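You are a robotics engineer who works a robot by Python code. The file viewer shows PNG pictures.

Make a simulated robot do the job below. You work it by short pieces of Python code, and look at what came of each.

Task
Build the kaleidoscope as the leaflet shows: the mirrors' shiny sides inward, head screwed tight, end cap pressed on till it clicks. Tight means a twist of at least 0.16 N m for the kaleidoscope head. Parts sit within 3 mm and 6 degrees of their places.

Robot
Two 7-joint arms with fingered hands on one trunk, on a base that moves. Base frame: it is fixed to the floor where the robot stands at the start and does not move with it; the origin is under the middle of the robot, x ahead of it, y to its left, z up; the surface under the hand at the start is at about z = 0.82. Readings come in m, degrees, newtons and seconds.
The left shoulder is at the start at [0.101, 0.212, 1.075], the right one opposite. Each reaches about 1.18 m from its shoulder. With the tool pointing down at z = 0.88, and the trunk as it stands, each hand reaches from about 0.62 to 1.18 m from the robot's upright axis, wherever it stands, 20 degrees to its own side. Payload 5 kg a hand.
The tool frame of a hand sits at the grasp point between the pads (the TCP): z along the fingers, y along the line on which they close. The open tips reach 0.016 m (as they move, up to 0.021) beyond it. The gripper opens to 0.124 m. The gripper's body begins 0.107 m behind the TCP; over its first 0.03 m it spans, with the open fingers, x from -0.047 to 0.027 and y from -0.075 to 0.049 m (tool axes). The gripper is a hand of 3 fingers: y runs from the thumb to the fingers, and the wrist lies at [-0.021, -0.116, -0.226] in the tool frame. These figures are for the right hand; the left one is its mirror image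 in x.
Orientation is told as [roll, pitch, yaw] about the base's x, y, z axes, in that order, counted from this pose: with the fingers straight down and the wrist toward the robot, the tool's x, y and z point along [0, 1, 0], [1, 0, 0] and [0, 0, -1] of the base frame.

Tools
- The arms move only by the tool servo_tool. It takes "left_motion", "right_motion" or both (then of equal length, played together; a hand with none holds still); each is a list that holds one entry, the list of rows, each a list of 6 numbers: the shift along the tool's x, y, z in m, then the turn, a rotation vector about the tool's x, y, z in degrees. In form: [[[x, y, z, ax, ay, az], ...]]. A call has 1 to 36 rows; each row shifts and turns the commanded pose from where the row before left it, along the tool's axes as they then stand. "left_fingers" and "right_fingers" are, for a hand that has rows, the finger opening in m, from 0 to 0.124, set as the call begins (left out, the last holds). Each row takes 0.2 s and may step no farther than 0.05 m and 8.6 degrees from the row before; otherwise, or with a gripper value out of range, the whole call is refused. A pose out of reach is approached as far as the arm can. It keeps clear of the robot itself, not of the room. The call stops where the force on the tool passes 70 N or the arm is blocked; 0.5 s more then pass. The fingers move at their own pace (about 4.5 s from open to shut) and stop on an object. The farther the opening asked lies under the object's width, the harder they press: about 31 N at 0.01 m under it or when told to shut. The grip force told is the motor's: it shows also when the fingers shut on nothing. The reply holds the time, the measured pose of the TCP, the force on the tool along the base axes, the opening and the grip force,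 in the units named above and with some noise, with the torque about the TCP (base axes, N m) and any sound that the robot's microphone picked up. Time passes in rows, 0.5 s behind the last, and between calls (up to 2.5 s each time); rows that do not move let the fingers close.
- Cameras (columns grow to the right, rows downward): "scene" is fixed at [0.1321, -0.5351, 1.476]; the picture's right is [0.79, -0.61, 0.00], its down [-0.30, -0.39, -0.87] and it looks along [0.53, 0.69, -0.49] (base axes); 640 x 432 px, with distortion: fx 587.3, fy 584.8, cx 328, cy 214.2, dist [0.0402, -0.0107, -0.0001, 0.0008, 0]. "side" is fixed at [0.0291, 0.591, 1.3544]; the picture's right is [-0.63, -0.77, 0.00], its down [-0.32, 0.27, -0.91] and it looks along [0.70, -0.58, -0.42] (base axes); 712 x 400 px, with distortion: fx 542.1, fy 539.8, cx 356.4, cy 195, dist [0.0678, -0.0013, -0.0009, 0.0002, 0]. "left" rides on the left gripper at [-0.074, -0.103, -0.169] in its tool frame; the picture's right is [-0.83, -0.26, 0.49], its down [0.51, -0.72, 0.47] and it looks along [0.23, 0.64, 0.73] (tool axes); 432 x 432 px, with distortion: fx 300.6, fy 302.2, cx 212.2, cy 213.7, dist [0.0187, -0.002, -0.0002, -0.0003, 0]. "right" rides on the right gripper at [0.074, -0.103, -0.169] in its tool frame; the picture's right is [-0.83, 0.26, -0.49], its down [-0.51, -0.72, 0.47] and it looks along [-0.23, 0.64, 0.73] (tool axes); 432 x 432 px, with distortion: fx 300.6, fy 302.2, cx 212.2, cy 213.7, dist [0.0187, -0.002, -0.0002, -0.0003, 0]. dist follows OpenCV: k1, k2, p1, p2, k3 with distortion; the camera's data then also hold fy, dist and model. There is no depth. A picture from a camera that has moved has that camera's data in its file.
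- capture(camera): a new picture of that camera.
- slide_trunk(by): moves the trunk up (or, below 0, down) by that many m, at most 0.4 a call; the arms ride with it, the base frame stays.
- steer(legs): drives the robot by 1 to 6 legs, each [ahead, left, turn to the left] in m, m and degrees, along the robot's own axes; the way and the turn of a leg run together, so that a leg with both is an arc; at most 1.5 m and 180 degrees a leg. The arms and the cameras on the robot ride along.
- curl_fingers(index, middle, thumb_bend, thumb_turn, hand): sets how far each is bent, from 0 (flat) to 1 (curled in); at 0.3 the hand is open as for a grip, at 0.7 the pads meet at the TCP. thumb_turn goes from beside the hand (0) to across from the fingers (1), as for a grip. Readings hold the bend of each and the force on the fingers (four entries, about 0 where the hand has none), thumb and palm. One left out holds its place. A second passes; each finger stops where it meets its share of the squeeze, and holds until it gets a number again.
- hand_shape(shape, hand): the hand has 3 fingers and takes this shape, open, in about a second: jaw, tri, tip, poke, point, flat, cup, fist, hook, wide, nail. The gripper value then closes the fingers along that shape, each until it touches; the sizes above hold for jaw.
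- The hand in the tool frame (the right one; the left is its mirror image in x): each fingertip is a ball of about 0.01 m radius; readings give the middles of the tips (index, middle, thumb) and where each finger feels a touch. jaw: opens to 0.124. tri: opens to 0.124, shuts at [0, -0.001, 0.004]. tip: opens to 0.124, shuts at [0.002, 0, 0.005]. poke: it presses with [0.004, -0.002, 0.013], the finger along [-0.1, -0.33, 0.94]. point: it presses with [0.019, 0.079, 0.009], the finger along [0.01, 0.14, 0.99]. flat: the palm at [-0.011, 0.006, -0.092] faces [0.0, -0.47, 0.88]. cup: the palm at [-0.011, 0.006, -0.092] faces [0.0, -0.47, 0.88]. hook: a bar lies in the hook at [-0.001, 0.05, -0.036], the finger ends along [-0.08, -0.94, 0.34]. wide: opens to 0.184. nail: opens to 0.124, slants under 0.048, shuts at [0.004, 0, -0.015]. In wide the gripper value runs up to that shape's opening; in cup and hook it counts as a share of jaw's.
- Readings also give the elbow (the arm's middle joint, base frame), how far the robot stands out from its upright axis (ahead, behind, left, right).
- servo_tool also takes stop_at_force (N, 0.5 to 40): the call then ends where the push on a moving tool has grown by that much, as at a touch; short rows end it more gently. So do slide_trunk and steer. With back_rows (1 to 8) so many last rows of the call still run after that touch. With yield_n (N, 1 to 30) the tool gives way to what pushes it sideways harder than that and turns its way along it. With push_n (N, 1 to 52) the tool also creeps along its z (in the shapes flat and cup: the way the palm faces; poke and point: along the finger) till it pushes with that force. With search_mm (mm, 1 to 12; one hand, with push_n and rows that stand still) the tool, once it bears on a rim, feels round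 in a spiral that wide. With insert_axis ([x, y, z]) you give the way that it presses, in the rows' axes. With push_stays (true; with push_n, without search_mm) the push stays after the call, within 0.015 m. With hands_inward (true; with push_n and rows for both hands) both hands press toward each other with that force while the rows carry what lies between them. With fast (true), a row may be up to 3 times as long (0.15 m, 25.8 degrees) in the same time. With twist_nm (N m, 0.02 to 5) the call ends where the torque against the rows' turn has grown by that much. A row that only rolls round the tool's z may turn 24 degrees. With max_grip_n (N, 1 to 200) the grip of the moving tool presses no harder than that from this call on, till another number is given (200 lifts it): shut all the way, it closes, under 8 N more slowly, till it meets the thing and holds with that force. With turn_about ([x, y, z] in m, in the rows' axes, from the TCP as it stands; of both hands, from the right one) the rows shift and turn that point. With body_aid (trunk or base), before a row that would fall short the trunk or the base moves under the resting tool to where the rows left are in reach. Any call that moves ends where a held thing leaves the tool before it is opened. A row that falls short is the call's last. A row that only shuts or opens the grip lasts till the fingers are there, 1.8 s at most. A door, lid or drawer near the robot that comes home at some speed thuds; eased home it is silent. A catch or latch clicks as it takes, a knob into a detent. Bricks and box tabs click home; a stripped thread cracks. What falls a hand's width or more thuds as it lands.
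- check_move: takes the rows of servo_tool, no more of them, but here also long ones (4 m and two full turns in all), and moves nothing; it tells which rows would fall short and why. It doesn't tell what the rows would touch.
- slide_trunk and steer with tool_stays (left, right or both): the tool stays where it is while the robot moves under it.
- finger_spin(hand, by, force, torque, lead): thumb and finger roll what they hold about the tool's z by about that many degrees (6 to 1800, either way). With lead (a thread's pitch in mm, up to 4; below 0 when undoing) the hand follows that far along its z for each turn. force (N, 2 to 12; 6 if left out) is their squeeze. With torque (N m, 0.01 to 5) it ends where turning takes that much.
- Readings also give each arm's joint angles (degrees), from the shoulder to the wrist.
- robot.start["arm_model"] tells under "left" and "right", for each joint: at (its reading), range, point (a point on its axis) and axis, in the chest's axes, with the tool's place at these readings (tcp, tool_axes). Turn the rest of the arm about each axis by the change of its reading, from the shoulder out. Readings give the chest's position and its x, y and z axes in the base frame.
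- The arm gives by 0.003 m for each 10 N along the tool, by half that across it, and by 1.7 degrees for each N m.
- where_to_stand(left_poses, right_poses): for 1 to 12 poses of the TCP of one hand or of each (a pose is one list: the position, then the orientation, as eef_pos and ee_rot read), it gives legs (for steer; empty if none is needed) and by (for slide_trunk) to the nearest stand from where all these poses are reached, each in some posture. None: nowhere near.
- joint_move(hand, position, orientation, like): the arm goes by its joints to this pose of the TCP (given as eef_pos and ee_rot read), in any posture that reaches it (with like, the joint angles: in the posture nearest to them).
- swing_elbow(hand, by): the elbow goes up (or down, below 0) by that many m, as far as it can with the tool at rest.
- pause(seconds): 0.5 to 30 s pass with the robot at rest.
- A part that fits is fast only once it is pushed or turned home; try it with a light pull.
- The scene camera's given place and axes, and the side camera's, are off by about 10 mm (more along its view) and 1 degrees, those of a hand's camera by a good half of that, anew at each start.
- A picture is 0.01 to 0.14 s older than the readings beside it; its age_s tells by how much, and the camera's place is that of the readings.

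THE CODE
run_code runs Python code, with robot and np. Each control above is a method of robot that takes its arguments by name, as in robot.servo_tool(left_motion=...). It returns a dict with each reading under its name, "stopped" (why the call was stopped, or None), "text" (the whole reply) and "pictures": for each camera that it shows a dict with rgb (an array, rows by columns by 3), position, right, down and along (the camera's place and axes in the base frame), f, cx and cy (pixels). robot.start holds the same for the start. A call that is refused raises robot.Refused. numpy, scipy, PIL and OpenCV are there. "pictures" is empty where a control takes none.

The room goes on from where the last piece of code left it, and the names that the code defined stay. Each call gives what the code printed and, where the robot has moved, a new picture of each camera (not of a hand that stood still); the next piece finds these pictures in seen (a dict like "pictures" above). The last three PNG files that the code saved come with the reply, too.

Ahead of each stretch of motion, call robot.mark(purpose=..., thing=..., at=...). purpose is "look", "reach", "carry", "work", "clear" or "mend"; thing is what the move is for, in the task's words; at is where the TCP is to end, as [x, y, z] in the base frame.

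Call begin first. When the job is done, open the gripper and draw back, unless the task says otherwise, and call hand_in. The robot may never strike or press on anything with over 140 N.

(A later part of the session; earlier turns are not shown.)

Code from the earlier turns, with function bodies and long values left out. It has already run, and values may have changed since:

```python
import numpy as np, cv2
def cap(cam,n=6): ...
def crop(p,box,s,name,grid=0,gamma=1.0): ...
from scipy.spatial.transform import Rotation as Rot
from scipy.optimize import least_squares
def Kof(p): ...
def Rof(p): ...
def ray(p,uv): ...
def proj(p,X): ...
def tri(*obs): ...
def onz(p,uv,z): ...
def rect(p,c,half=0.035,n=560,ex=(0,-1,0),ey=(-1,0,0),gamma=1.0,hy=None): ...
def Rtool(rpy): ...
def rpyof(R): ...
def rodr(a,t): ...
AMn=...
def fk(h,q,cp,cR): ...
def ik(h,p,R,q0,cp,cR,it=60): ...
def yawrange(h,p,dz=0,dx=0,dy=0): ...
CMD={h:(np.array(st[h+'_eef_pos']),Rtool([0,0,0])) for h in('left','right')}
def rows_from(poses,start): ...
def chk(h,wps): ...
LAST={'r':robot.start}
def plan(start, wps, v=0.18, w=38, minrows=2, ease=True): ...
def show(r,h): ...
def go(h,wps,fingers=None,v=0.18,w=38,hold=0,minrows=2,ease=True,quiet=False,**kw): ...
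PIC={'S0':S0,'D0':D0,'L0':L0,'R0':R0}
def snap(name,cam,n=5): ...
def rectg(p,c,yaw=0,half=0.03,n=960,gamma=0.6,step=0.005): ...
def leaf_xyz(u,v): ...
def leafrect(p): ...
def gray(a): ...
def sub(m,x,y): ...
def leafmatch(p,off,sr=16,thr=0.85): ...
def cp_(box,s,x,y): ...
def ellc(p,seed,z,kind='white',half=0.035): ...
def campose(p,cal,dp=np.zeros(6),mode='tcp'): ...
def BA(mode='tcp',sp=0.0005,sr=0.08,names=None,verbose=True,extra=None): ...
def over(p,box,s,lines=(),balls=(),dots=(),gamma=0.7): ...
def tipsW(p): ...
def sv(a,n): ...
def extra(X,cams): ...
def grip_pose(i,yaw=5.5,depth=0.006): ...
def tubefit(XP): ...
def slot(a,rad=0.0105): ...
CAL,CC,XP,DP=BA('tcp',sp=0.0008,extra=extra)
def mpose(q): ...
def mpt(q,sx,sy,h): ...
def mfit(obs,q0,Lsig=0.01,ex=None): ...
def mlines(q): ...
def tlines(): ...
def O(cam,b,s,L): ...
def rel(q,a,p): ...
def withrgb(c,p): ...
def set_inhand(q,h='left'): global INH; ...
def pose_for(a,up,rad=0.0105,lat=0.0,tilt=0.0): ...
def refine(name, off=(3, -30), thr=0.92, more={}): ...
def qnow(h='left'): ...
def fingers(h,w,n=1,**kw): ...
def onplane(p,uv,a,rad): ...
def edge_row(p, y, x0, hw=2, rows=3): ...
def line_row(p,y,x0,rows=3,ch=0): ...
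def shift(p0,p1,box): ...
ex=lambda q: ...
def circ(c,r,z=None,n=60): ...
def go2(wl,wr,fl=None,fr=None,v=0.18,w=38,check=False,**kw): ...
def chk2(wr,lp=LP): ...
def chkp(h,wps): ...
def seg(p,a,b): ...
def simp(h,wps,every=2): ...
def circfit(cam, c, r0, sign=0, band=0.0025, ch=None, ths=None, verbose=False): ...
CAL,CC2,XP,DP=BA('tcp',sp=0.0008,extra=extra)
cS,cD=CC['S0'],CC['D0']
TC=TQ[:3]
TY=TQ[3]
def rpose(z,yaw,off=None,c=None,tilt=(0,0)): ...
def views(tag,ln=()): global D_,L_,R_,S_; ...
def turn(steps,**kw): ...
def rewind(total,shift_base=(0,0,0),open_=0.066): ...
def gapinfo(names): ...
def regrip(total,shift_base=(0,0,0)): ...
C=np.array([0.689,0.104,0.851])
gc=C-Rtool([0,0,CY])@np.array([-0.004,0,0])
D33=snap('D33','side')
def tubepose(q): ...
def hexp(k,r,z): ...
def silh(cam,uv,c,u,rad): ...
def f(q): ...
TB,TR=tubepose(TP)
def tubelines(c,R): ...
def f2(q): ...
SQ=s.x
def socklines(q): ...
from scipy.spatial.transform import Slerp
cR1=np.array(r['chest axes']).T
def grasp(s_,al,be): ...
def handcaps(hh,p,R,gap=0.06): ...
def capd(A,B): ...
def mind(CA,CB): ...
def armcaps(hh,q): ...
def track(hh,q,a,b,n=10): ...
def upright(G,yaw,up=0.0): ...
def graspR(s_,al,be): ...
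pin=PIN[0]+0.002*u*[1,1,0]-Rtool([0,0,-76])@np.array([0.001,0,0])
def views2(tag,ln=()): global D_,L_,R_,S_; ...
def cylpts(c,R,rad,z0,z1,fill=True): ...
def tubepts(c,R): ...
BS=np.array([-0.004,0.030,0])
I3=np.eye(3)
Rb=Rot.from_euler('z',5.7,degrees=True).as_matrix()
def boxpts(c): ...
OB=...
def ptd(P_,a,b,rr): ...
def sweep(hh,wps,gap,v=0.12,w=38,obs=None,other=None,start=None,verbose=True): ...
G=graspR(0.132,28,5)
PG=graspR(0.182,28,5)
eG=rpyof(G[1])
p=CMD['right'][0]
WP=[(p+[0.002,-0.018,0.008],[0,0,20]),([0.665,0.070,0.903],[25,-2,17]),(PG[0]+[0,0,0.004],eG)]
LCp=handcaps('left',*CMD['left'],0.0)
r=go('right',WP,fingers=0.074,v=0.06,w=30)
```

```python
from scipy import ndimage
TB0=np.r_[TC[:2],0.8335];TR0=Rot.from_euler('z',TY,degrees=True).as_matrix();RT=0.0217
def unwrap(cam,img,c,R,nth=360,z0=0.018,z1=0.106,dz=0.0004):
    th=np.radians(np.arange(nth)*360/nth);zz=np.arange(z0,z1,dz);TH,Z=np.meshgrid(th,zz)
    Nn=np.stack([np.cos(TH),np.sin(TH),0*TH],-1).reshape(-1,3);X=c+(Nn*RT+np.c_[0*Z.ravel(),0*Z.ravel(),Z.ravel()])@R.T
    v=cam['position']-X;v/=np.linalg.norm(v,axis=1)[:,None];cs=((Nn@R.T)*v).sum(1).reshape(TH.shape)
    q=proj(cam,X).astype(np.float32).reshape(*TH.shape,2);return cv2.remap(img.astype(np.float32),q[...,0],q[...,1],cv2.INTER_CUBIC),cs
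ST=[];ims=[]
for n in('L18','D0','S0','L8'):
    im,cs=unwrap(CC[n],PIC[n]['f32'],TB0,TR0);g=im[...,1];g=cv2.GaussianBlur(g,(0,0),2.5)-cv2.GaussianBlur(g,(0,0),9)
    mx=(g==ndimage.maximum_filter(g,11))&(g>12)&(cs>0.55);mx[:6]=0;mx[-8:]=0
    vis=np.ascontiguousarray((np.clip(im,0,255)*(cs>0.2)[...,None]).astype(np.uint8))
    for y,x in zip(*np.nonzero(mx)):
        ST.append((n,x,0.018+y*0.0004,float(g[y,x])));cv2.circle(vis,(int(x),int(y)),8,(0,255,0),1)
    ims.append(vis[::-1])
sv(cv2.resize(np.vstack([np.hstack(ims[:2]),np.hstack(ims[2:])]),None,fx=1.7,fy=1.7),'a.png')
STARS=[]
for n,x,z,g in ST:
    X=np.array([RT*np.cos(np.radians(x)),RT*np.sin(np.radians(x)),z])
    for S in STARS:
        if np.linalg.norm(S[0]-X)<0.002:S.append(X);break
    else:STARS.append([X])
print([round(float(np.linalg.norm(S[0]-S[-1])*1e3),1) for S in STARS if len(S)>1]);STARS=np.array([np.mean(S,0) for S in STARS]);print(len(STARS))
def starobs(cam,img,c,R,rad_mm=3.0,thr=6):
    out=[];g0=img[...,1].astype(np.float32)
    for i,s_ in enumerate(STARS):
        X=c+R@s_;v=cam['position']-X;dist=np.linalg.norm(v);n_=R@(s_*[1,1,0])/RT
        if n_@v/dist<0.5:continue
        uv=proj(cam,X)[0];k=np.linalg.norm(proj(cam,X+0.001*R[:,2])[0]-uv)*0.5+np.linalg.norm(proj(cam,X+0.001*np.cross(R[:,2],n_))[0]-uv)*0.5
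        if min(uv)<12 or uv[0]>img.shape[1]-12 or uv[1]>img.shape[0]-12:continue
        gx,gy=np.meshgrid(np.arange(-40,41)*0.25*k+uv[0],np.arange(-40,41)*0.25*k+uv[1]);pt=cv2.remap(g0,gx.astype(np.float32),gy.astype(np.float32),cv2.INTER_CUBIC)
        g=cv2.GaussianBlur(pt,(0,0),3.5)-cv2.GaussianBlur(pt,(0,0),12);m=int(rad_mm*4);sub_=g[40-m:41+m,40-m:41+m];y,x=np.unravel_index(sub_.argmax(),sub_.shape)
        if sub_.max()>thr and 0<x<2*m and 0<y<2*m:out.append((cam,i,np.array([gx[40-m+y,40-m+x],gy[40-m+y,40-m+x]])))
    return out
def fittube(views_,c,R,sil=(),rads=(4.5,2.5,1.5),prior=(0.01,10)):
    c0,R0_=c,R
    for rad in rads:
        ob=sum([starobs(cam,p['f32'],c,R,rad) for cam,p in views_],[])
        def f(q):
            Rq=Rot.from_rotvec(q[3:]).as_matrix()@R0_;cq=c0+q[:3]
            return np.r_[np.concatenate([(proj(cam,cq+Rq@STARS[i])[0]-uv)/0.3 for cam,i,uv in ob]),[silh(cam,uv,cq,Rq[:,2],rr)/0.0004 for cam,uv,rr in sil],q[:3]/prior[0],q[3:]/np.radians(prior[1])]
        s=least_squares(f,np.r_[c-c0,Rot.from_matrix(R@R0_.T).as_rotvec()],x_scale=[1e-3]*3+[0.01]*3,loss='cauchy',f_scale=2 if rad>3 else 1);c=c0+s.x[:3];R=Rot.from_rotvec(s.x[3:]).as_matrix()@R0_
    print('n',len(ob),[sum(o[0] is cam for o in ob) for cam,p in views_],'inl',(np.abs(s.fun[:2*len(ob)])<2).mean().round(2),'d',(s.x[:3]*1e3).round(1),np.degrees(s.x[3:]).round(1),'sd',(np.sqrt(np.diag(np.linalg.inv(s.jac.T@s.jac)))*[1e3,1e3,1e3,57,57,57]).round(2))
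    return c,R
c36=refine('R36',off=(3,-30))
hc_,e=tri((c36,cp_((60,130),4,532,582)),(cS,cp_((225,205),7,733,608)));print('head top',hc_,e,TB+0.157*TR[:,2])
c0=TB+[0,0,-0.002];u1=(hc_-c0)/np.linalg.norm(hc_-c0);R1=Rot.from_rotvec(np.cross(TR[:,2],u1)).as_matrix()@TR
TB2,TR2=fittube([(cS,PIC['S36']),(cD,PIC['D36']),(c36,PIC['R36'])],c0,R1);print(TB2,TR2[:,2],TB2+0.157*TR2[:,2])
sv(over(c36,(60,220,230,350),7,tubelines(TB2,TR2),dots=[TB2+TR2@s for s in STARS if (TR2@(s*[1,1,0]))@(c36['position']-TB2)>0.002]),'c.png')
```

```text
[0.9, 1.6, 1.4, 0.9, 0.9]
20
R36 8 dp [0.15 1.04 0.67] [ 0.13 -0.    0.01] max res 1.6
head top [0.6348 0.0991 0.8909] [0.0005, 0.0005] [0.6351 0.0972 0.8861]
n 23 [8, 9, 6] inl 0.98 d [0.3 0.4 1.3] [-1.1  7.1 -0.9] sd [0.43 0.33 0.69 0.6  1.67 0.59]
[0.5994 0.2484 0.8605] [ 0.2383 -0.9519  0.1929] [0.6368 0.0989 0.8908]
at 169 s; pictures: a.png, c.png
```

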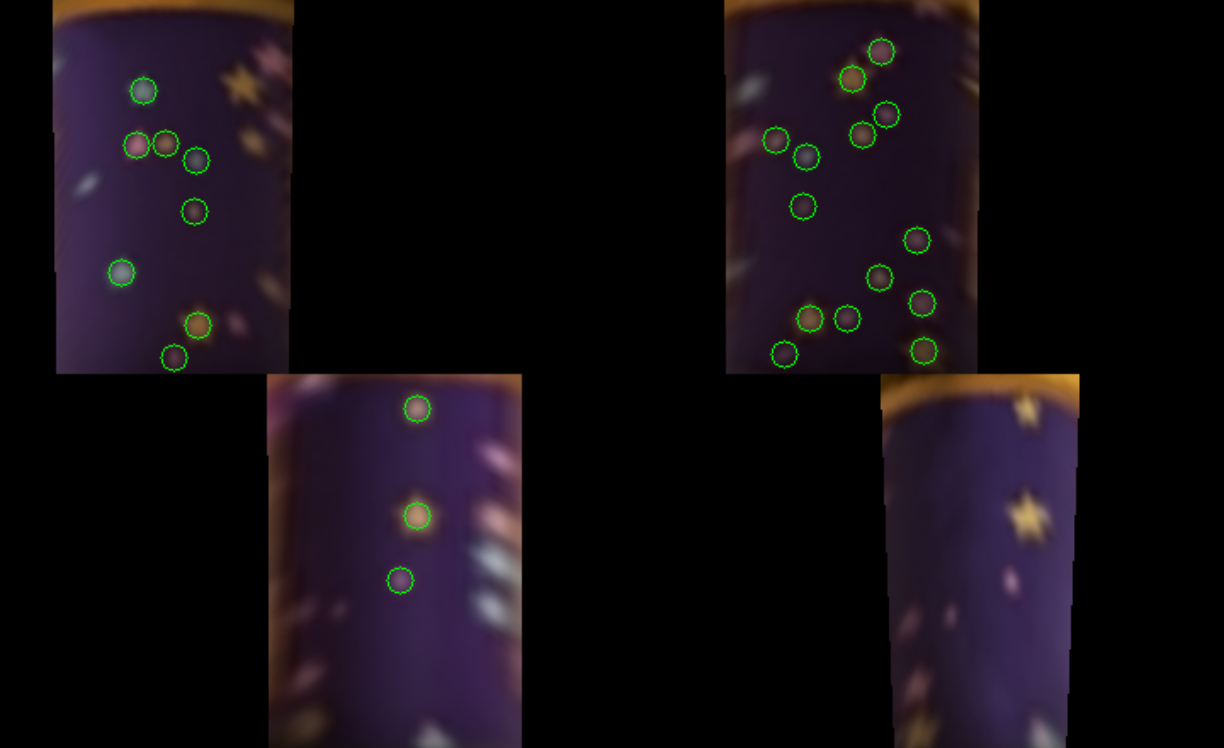

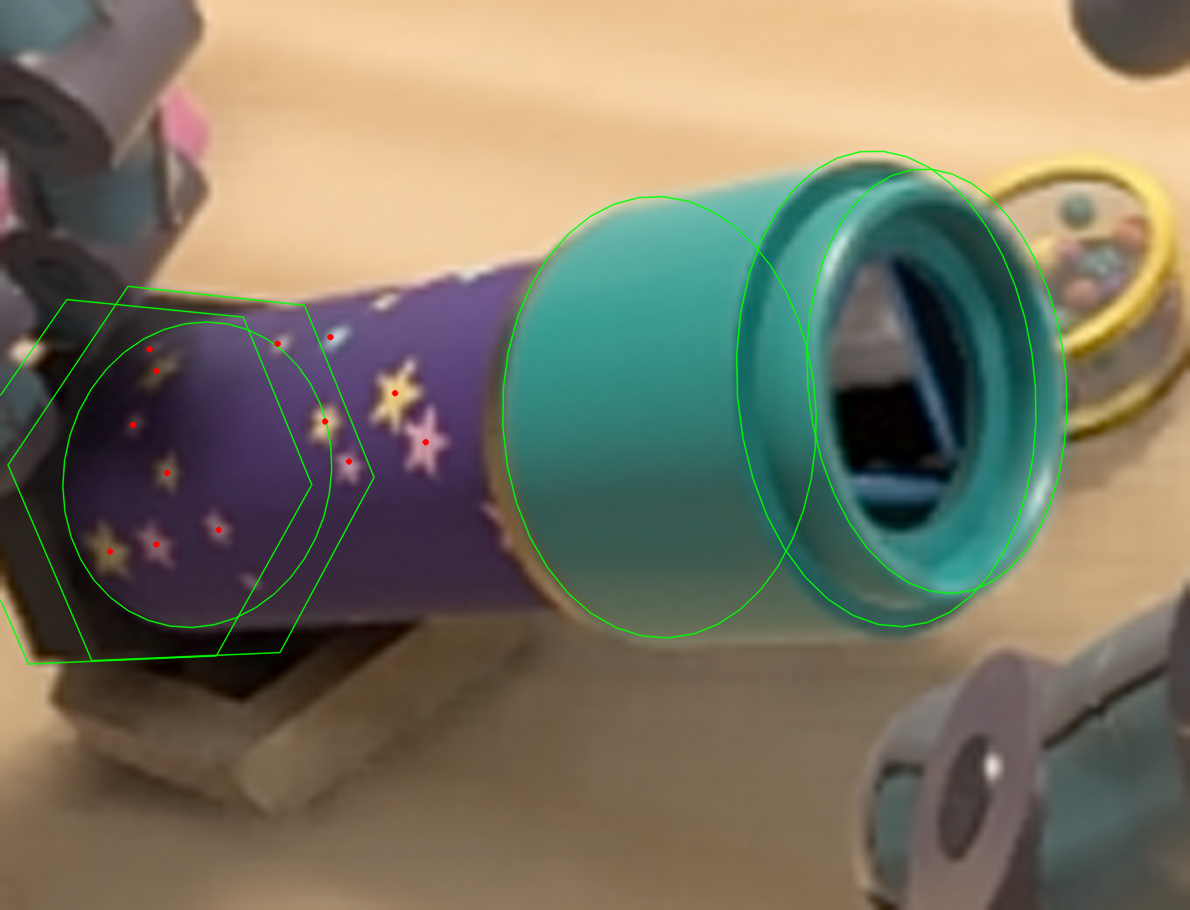

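```python
u1=(hc_-TB2)/np.linalg.norm(hc_-TB2);TR=Rot.from_rotvec(np.cross(TR2[:,2],u1)).as_matrix()@TR2;TB=TB2
u=TR[:,2];h=np.cross([0,0,1],u);h/=np.linalg.norm(h);dn=np.cross(h,u);dn*=-np.sign(dn[2]);OB['tube']=tubepts(TB,TR)
G=graspR(0.131,26,5);eG=rpyof(G[1]);print(G[0],eG)
sweep('right',[(G[0],eG)],0.072,other=LCp)
r=go('right',[(G[0]+[0.0015,0.001,-0.001],eG)],v=0.025,stop_at_force=3)
assert not r['stopped']
R37=snap('R37','right');c37=refine('R37');X=TB+0.131*u;print('head in tool',Rtool(R37['rot']).T@(X-R37['tcp']))
r=fingers('right',0.035,2,max_grip_n=25);show(r,'left')
views2('38',tubelines(TB,TR));sv(over(campose(R_,CAL),(60,130,330,400),4,tubelines(TB,TR)),'c.png')
```

```text
[0.6293 0.1226 0.8916] [52.7481 -4.9044 14.3119]
[(0.01, 'middle', 'holders'), (0.006, 'thumb', 'tube'), (0.005, 'thumb', 'tube')] 
MIN (0.005, 'thumb', 'tube')
t 172.1 stopped None | pos [0.6296, 0.1228, 0.8909] rot [52.5, -5.2, 14.4] F [0.4, -0.3, 0.5] T [0.02, 0.01, -0.01] gap 0.0723 grip 0.0
   cmd [0.6308 0.1236 0.8906] [52.75 -4.9  14.31] q [113.4, 45.2, -86.8, 126.7, -138.8, 33.7, -76.0] elbow [0.455, -0.5254, 1.0011] chest [0.0838, -0.0002, 1.0943]
   tips [[0.0083, 0.0462, 0.005], [-0.0159, 0.0463, 0.0047], [0.0002, -0.0481, 0.0027]] ff [0.0, 0.0, 0.0, 0.1, 0.0, 0.0]
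    {'left_still pressing with': 4, 'left_touch': [None, [0.0187, -0.0017, 0.0121], None], "right joints allow a turn about the tool's z of": [360.0, -150.0]}
R37 6 dp [ 0.24 -0.15  0.98] [ 0.1  -0.02 -0.02] max res 1.2
head in tool [-0.0035 -0.0008  0.0035]
t 173.8 stopped None | pos [0.6294, 0.123, 0.8905] rot [52.7, -5.0, 14.4] F [-0.5, 0.6, 0.3] T [0.05, 0.04, 0.03] gap 0.0458 grip 25.5
   cmd [0.6308 0.1236 0.8906] [52.75 -4.9  14.31] q [113.4, 45.1, -86.8, 126.7, -138.8, 33.7, -75.9] elbow [0.4516, -0.5254, 0.9995] chest [0.0838, -0.0003, 1.0943]
   tips [[0.0087, 0.03, 0.0047], [-0.0144, 0.0323, 0.0043], [0.001, -0.0345, 0.0033]] ff [13.4, 8.5, 0.0, 0.0, 22.2, 0.0]
    {'left_mean force': [0.46, 0.35, 3.5], 'left_still pressing with': 4, 'left_touch': [[-0.0072, 0.004, 0.0113], [0.0175, -0.0023, 0.0108], None], 'right_mean force': [-0.13, 0.3, -0.02], 'right_touch': [[0.0071, 0.0235, 0.0052], [-0.0129, 0.0257, 0.0029], [0.0005, -0.0273, 0.003]], "right joints allow a turn about the tool's z of": [360.0, -150.0]}
t 173.8 stopped None | pos [0.5923, 0.2428, 0.8992] rot [0.1, 0.0, -76.2] F [1.1, 0.1, 4.5] T [0.0, -0.01, 0.05] gap 0.0001 grip 2.9
   cmd [0.5934 0.2441 0.902 ] [  0.    0.1 -76.2] q [102.8, 71.9, -56.9, 122.1, 106.9, -70.0, -29.3] elbow [0.2724, 0.6564, 1.0242] chest [0.0838, -0.0003, 1.0943]
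   tips [[-0.0076, 0.0048, 0.0049], [0.0149, 0.0023, 0.0029], [0.0004, -0.0087, 0.0033]] ff [5.7, 1.5, 0.1, 0.1, 0.0, 0.0]
    {'left_mean force': [0.46, 0.35, 3.5], 'left_still pressing with': 4, 'left_touch': [[-0.0072, 0.004, 0.0113], [0.0175, -0.0023, 0.0108], None], 'right_mean force': [-0.13, 0.3, -0.02], 'right_touch': [[0.0071, 0.0235, 0.0052], [-0.0129, 0.0257, 0.0029], [0.0005, -0.0273, 0.003]], "right joints allow a turn about the tool's z of": [360.0, -150.0]}
at 174 s; pictures: scene, right, side, a.png, b.png, c.png
```

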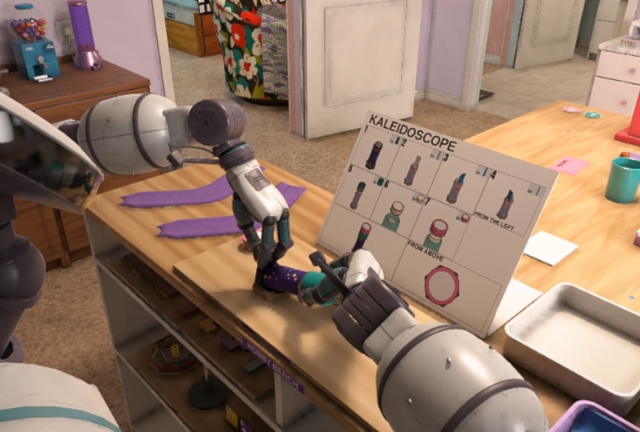

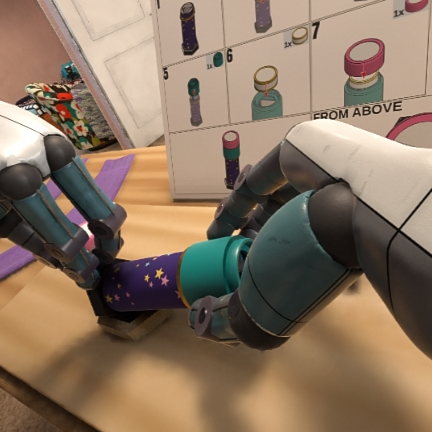

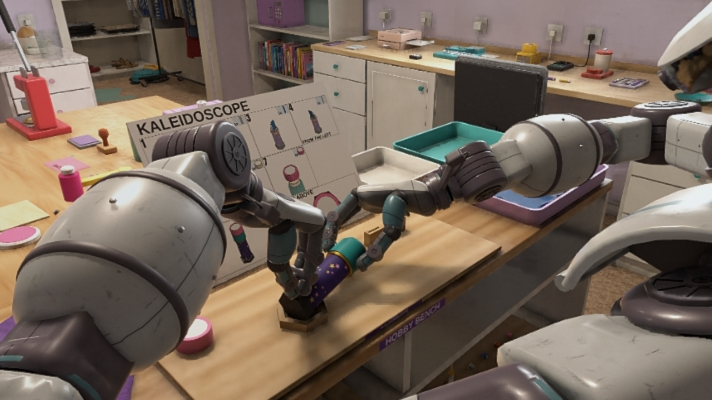

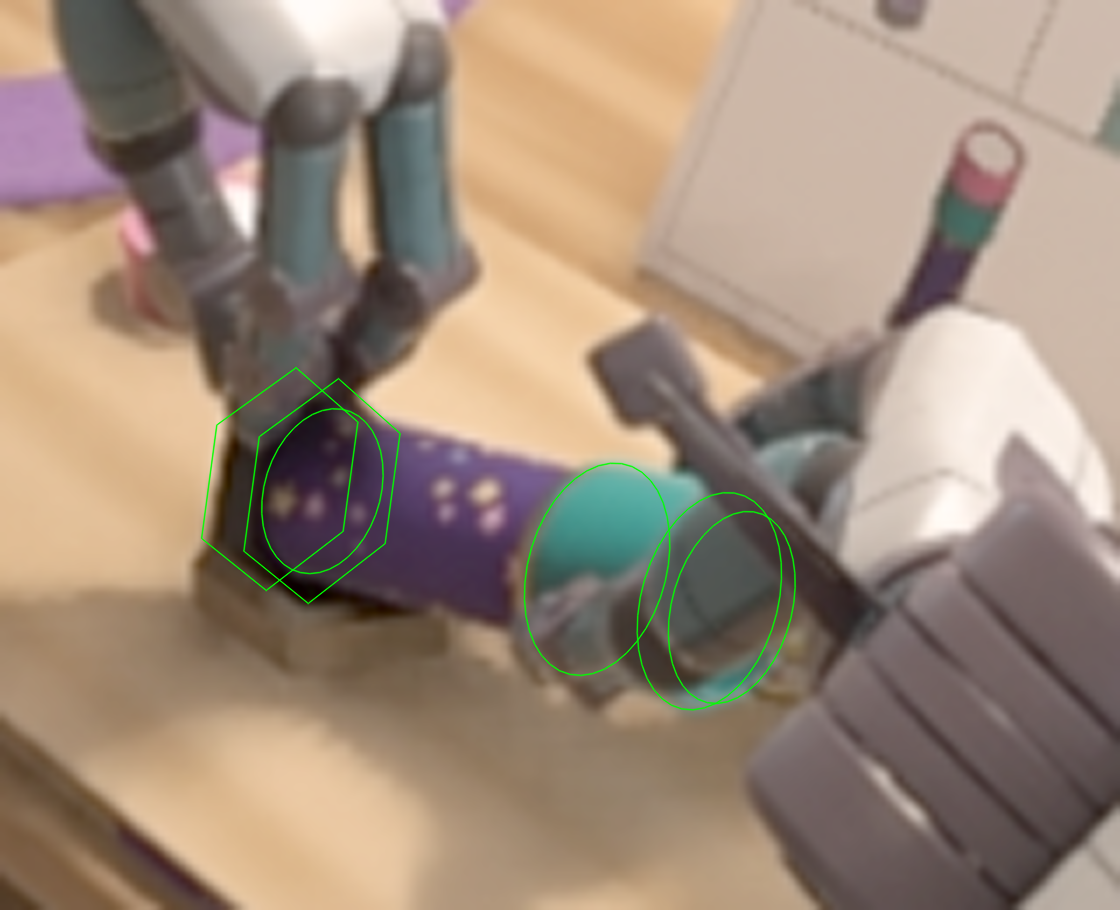

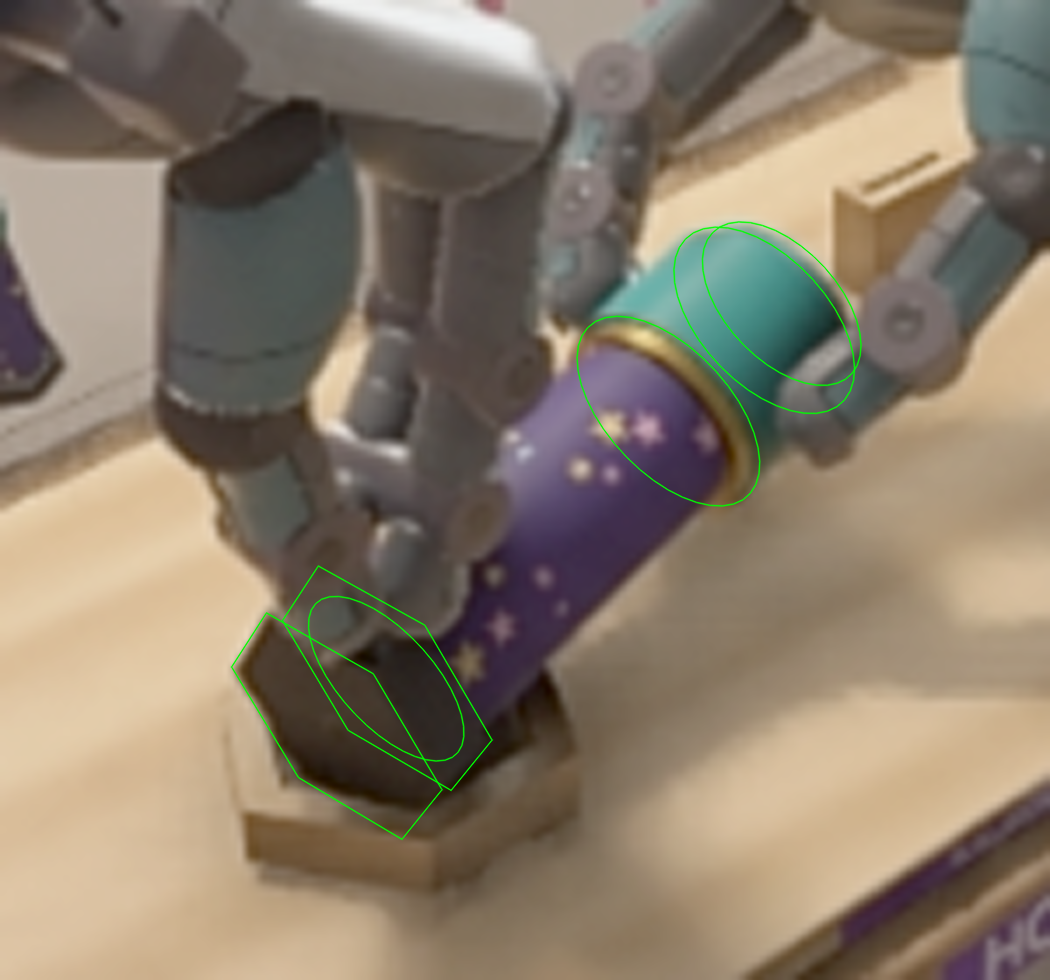

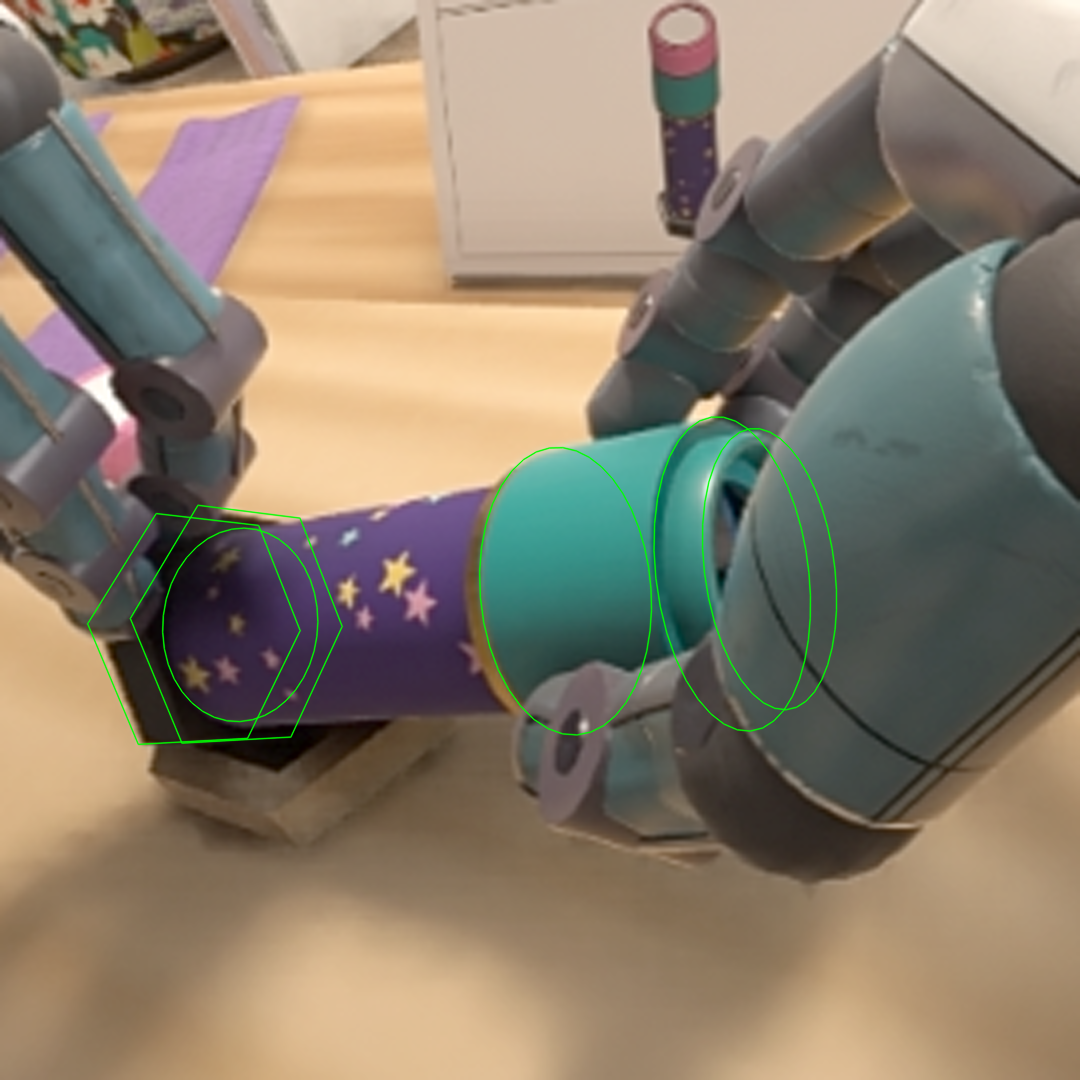

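```python
L_=snap('L39','left');R_=snap('R39','right');S_=snap('S39','scene');D_=snap('D39','side')
sv(np.vstack([np.pad(S_['rgb'],((0,0),(0,72),(0,0))),D_['rgb']]),'a.png')
sv(np.hstack([L_['rgb'],R_['rgb']]),'b.png')
ln=tubelines(TB,TR)+socklines(SQ)
sv(np.hstack([over(withrgb(cS,S_),(225,205,385,335),5,ln,gamma=0.6),over(withrgb(cD,D_),(245,205,395,335),5,ln,gamma=0.6)]),'c.png')
print(LAST['r']['text'])
```

```text
t: 173.8
left_eef_pos: [0.5923, 0.2428, 0.8992]
left_ee_rot: [0.1, 0.0, -76.2]
left_contact_force: [1.1, 0.1, 4.5]
left_mean force: [0.46, 0.35, 3.5]
left_still pressing with: 4
left_ft_torque: [0.0, -0.01, 0.05]
left_finger_gap: 0.0001
left_grasp_force: 2.9
left_shape: jaw
left_bend: [0.71, 0.72, 0.71, 1.0]
left_finger forces: [5.7, 1.5, 0.1, 0.1, 0.0, 0.0]
left_fingertips: [[-0.0076, 0.0048, 0.0049], [0.0149, 0.0023, 0.0029], [0.0004, -0.0087, 0.0033]]
left_touch: [[-0.0072, 0.004, 0.0113], [0.0175, -0.0023, 0.0108], -]
left_joint angles: [102.8, 71.9, -56.9, 122.1, 106.9, -70.0, -29.3]
left_elbow: [0.2724, 0.6564, 1.0242]
right_eef_pos: [0.6294, 0.123, 0.8905]
right_ee_rot: [52.7, -5.0, 14.4]
right_contact_force: [-0.5, 0.6, 0.3]
right_mean force: [-0.13, 0.3, -0.02]
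right_ft_torque: [0.05, 0.04, 0.03]
right_finger_gap: 0.0458
right_grasp_force: 25.5
right_shape: jaw
right_bend: [0.57, 0.56, 0.56, 1.0]
right_finger forces: [13.4, 8.5, 0.0, 0.0, 22.2, 0.0]
right_fingertips: [[0.0087, 0.03, 0.0047], [-0.0144, 0.0323, 0.0043], [0.001, -0.0345, 0.0033]]
right_touch: [[0.0071, 0.0235, 0.0052], [-0.0129, 0.0257, 0.0029], [0.0005, -0.0273, 0.003]]
right_joint angles: [113.4, 45.1, -86.8, 126.7, -138.8, 33.7, -75.9]
right_elbow: [0.4516, -0.5254, 0.9995]
right joints allow a turn about the tool's z of: [360.0, -150.0]
trunk travel left (down, up): [-0.27, 0.294]
robot x, y, heading: [-0.0006, -0.0012, -0.2]
stands out: [0.717, 0.298, 0.746, 0.603]
chest position: [0.0838, -0.0003, 1.0943]
chest axes: [[0.8048, 0.0, -0.5935], [0.0, 1.0, 0.0001], [0.5935, -0.0001, 0.8048]]
at 174 s; pictures: a.png, b.png, c.png
```

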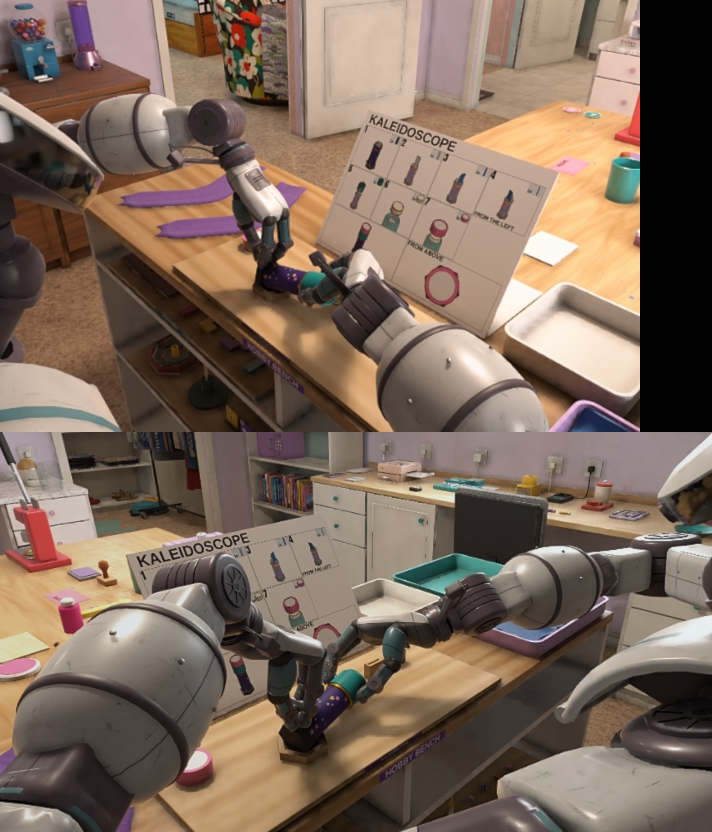

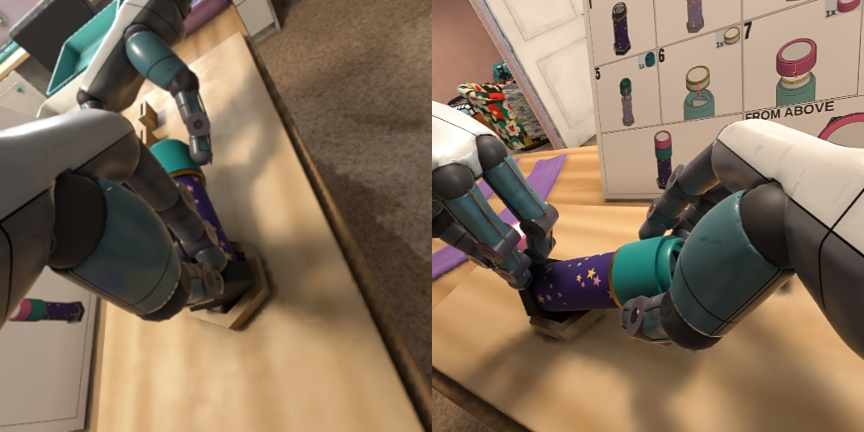

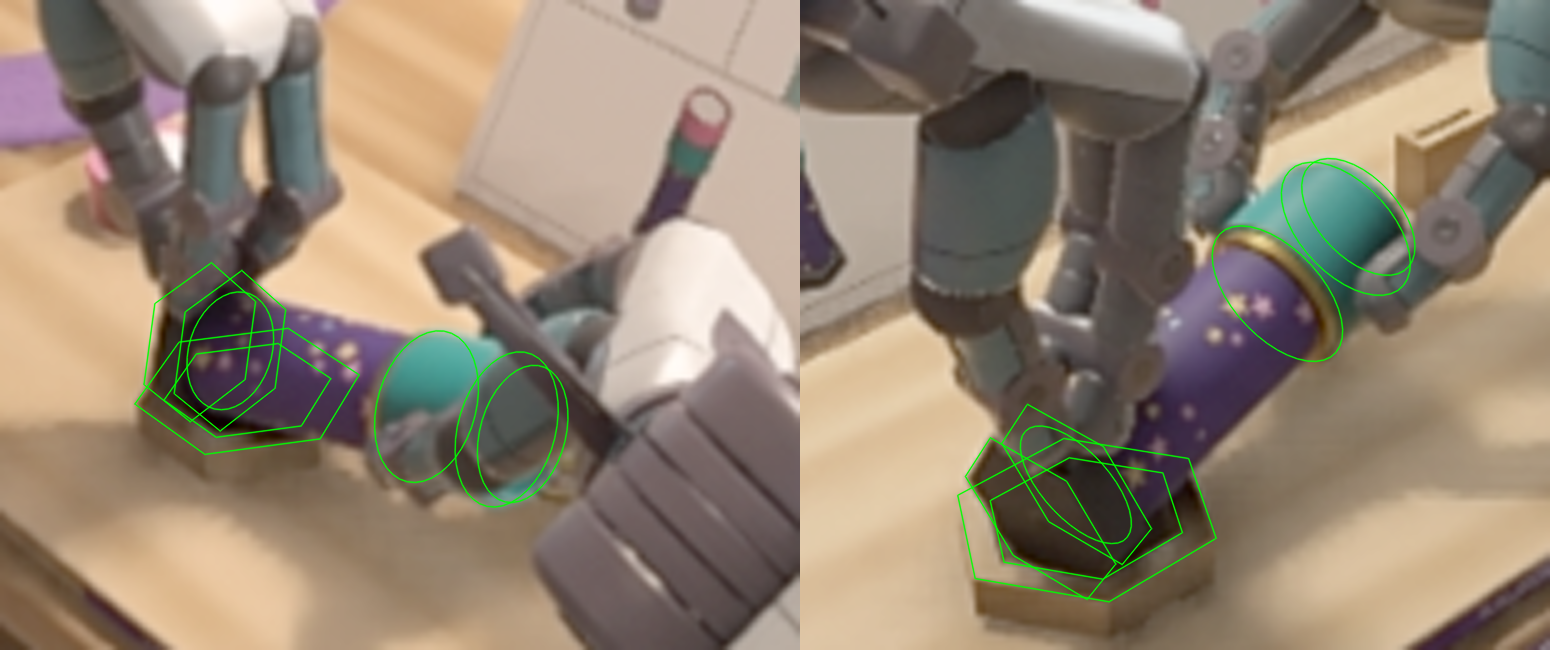

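```python
r=LAST['r']
CMD['left']=(np.array(r['left_eef_pos']),Rtool(r['left_ee_rot']))
Gm=(np.array(r['right_eef_pos']),Rtool(r['right_ee_rot']))
print('tube in tool', Gm[1].T@(TB-Gm[0]), Gm[1].T@TR)
for up in(0.0,0.025):
    p,R=upright(Gm,TY,up);print(p,rpyof(R))
cp1=np.array(r['chest position']);print(cR1, np.array(r['chest axes']))
qL=np.array(r['left_joint angles']);qR=np.array(r['right_joint angles'])
E=upright(Gm,TY,0.025)
qe,ok=track('right',qR,Gm,E,20);print(qe,ok)
E0=upright(Gm,TY,0.0)
qe0,ok=track('right',qe,E,E0,5);print(qe0,ok)
for lp in (([0.66,0.41,0.97],[0,0,-55]),([0.657,0.40,0.95],[0,0,-55]),([0.66,0.44,0.97],[0,0,-55]),([0.657,0.41,0.96],[0,0,-65]),([0.657,0.41,0.96],[0,0,-75])):
    Lp=(np.array(lp[0]),Rtool(lp[1]));ql,ok=track('left',qL,CMD['left'],Lp)
    A={**handcaps('left',*Lp,0.08),**armcaps('left',ql)};B={**handcaps('right',*E,0.046),**armcaps('right',qe)}
    print(lp,ok,mind(A,B))
print(OB.keys())
```

```text
tube in tool [ 0.0542 -0.0005  0.1208] [[-0.4518  0.7766 -0.439 ]
 [ 0.8647  0.5023 -0.0012]
 [ 0.2196 -0.3801 -0.8985]]
[0.6061 0.2306 0.9658] [-26.0405   0.0674  35.8145]
[0.6061 0.2306 0.9908] [-26.0405   0.0674  35.8145]
[[ 0.8048 -0.0004  0.5936]
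 [ 0.0009  1.     -0.0006]
 [-0.5936  0.001   0.8048]] [[ 0.8048  0.     -0.5935]
 [ 0.      1.      0.0001]
 [ 0.5935 -0.0001  0.8048]]
[ 155.7925    2.5729  -99.287   110.4623 -108.4323   82.472  -113.3371] True
[ 154.3836    2.0119 -100.9312  111.2107 -110.4913   81.919  -111.4853] True
([0.66, 0.41, 0.97], [0, 0, -55]) True (0.059, 'prox', 'prox')
([0.657, 0.4, 0.95], [0, 0, -55]) True (0.054, 'prox', 'prox')
([0.66, 0.44, 0.97], [0, 0, -55]) True (0.085, 'prox', 'prox')
([0.657, 0.41, 0.96], [0, 0, -65]) True (0.05, 'prox', 'prox')
([0.657, 0.41, 0.96], [0, 0, -75]) True (0.041, 'prox', 'prox')
dict_keys(['cell', 'cap', 'holders', 'tube'])
at 174 s; pictures: none, as the robot has not moved
```

```python
print(AMn['right']['rng'])
OB['tube']=tubepts(TB,TR)
p0=CMD['left'][0]
wl=[(p0+[0,0.003,0.03],[0,0,-76.2]),([0.615,0.30,0.965],[0,0,-69]),([0.66,0.41,0.97],[0,0,-55])]
sweep('left',wl,0.03,other=handcaps('right',*Gm,0.046))
robot.mark(purpose='clear',thing='kaleidoscope tube',at=[0.66,0.41,0.97])
r=go('left',wl,fingers=0.076,v=0.14)
show(r,'right')
ln=tubelines(TB,TR)+socklines(SQ)
views2('40',ln)
```

```text
[[ -66.  170.]
 [ -23.  147.]
 [-147.  147.]
 [   2.  144.]
 [-164.  164.]
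 [-115.  115.]
 [-172.  172.]]
[(-0.0, 'middle', 'tube'), (0.021, 'middle', 'tube'), (0.035, 'index', 'tube'), (0.048, 'index', 'tube'), (0.061, 'index', 'tube'), (0.072, 'index', 'tube'), (0.086, 'index', 'tube'), (0.094, 'thumb', 'cap'), (0.095, 'thumb', 'cap'), (0.096, 'index', 'cap')] 
MIN (-0.0, 'middle', 'tube')
t 176.0 stopped None | pos [0.6602, 0.4118, 0.9698] rot [0.0, 0.0, -55.1] F [0.9, 0.0, 0.2] T [0.04, 0.0, 0.0] gap 0.0775 grip 0.0
   cmd [0.66 0.41 0.97] [  0.   0. -55.] q [105.3, 78.9, -52.0, 106.8, 108.4, -74.8, -27.9] elbow [0.2198, 0.675, 1.0566] chest [0.0835, -0.0004, 1.0932]
   tips [[-0.0088, 0.0483, 0.0055], [0.0167, 0.0476, 0.0049], [0.0006, -0.0491, 0.0043]] ff [0.0, 0.0, 0.0, 0.1, 0.1, 0.0]
    {'right_touch': [[0.007, 0.024, 0.0047], [-0.0128, 0.0258, 0.0024], [-0.0001, -0.027, 0.0033]], "left joints allow a turn about the tool's z of": [150.0, -190.0]}
t 176.0 stopped None | pos [0.6295, 0.123, 0.8904] rot [52.6, -5.2, 14.3] F [0.2, -0.5, 0.6] T [0.05, 0.01, -0.01] gap 0.0453 grip 25.4
   cmd [0.6308 0.1236 0.8906] [52.75 -4.9  14.31] q [113.2, 45.2, -86.8, 126.7, -139.0, 33.7, -75.9] elbow [0.4539, -0.5264, 1.0038] chest [0.0835, -0.0004, 1.0932]
   tips [[0.0087, 0.03, 0.0047], [-0.0144, 0.0323, 0.0043], [0.001, -0.0345, 0.0033]] ff [13.6, 8.5, 0.0, 0.0, 22.3, 0.0]
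    {'right_touch': [[0.007, 0.024, 0.0047], [-0.0128, 0.0258, 0.0024], [-0.0001, -0.027, 0.0033]], "left joints allow a turn about the tool's z of": [150.0, -190.0]}
at 176 s; pictures: scene, left, side, a.png, b.png
```

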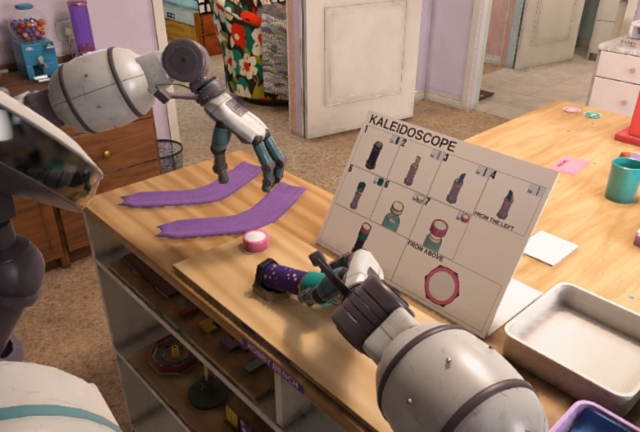

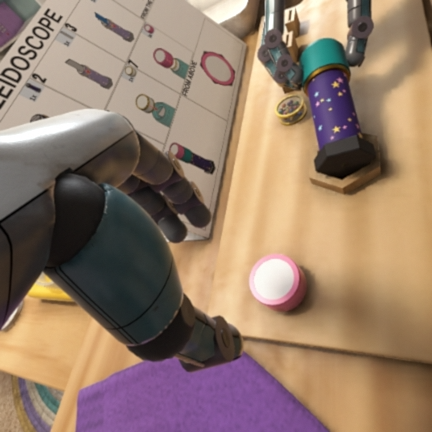

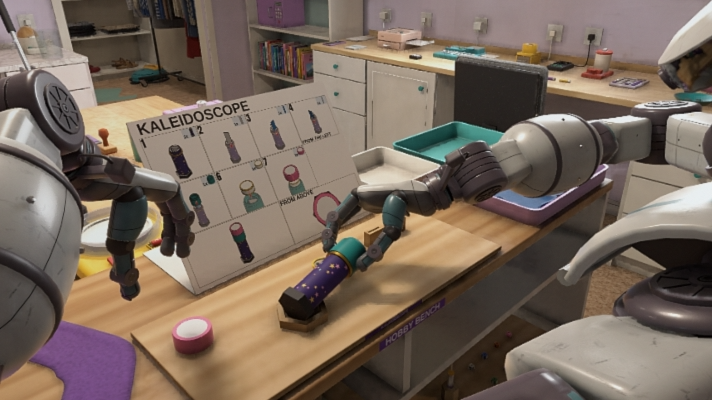

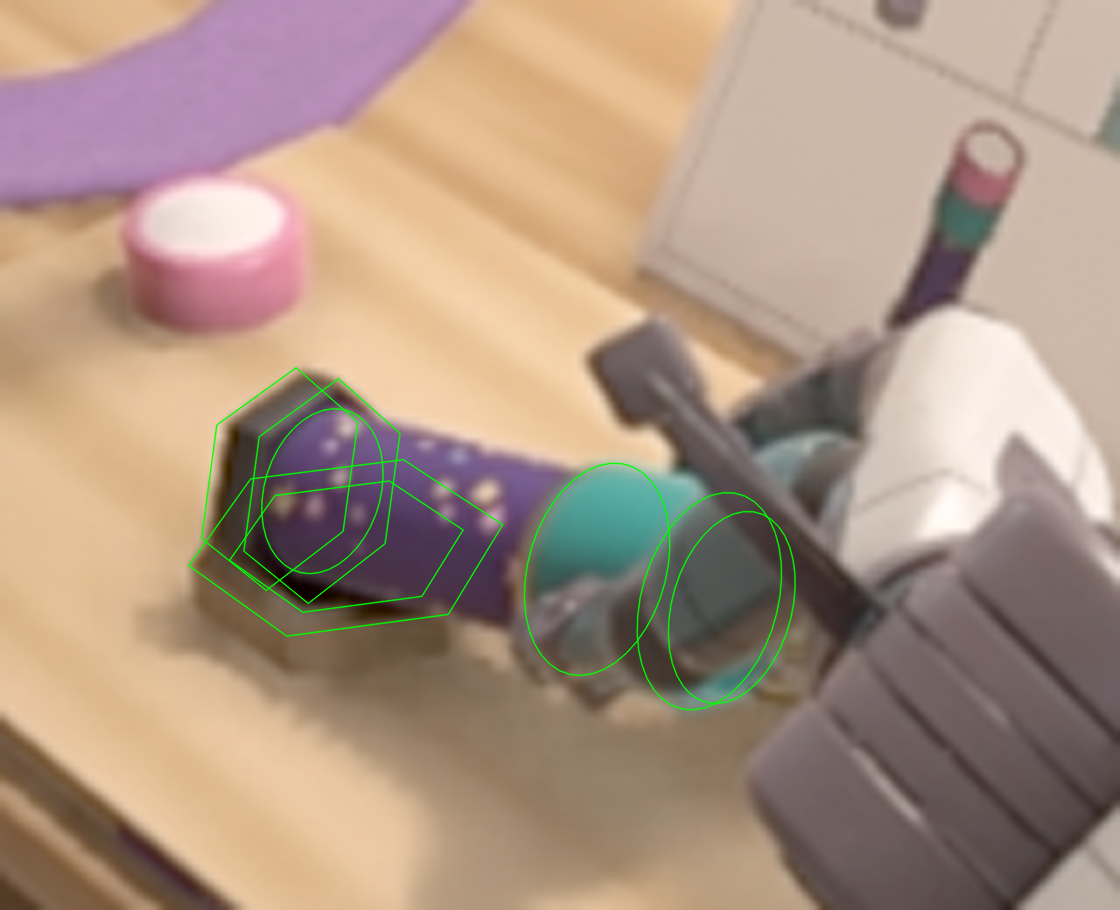

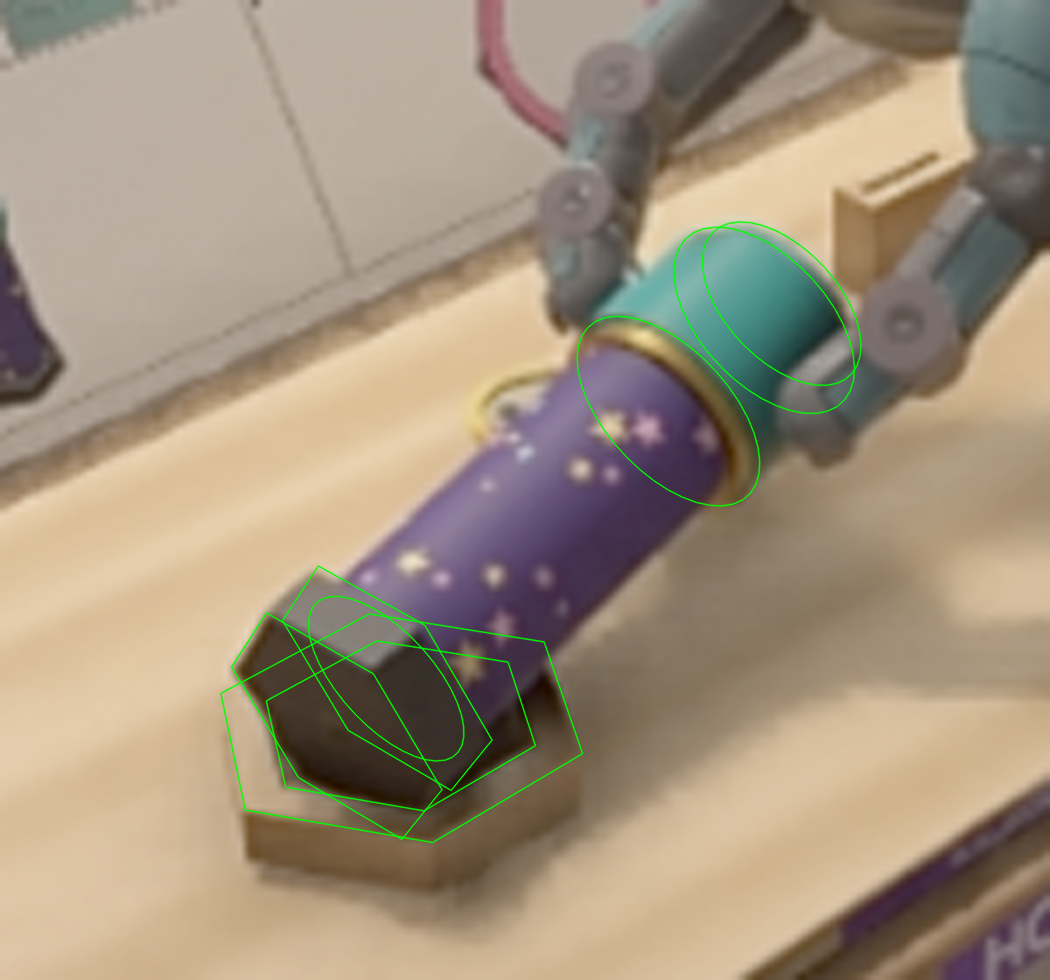

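```python
r=LAST['r']
cL=refine('L40')
TB,TR=fittube([(cL,L_),(cS,S_),(cD,D_)],TB,TR)
print(TB,TR[:,2])
Gm=(np.array(r['right_eef_pos']),Rtool(r['right_ee_rot']))
def handfor(c,R,G_=None):
    G_=G_ or CMD['right'];D=R@TR.T;return c+D@(G_[0]-TB),D@G_[1]
Rup=Rot.from_euler('z',TY,degrees=True).as_matrix()
sl=Slerp([0,1],Rot.from_matrix([TR,Rup]))
wr=[];u=TR[:,2]
p,R=handfor(TB+[0,0,0.008]+0.0015*u,TR);wr.append((p,rpyof(R)))
for t in [0.03,0.15,0.3,0.45,0.6,0.75,0.9,1.0]:
    R_t=sl(t).as_matrix();sn=np.linalg.norm(R_t[:2,2])
    c=np.r_[(1-t)*(TB[:2]+0.003*u[:2])+t*np.array([0.607,0.228]),0.8555+0.03*sn]
    p,R=handfor(c,R_t,Gm);p=p+(1-t)*(CMD['right'][0]-Gm[0]);wr.append((p,rpyof(R)))
for w_ in wr:print(w_[0].round(4),w_[1].round(1))
chkp('right',wr)
ob={k:v for k,v in OB.items() if k!='tube'}
sweep('right',wr,0.046,obs=ob,other=handcaps('left',*CMD['left'],0.078));
print(len(plan(CMD['right'],wr,0.07,25)))
```

```text
L40 4 dp [-0.07 -0.44  0.53] [-0.04 -0.01 -0.01] max res 0.7
n 36 [14, 9, 13] inl 0.99 d [0.6 0.5 0.8] [ 0.6 -1.   0.9] sd [0.3  0.23 0.33 0.34 0.74 0.25]
[0.6    0.2489 0.8613] [ 0.2372 -0.9528  0.1893]
[0.6311 0.1222 0.8989] [52.7 -4.9 14.3]
[0.632  0.1216 0.9193] [50.2 -5.5 14.9]
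[0.6331 0.1271 0.9382] [40.7 -6.4 17.5]
[0.6325 0.1382 0.9588] [28.7 -7.  20.8]
[0.6296 0.1535 0.975 ] [16.8 -6.8 24.2]
[0.6246 0.1721 0.9861] [ 4.8 -6.  27.5]
[0.6178 0.1932 0.9916] [-7.  -4.4 30.5]
[0.6096 0.2156 0.9913] [-18.7  -2.3  33.2]
[0.6034 0.2307 0.9879] [-26.5  -0.7  34.7]
['every row is in reach'] [14, 15, 18, 20, 22, 24, 27, 29, 31, 32, 34, 34, 34]
[(0.019, 'middle', 'cell'), (0.042, 'middle', 'cell'), (0.059, 'middle', 'cell'), (0.073, 'middle', 'cell'), (0.087, 'middle', 'cell'), (0.099, 'middle', 'cell'), (0.11, 'middle', 'cell'), (0.12, 'middle', 'cell'), (0.117, 'prox', 'prox'), (0.1, 'prox', 'prox'), (0.084, 'prox', 'prox'), (0.069, 'prox', 'prox'), (0.061, 'prox', 'prox')] 
MIN (0.019, 'middle', 'cell')
20
at 176 s; pictures: scene, side
```

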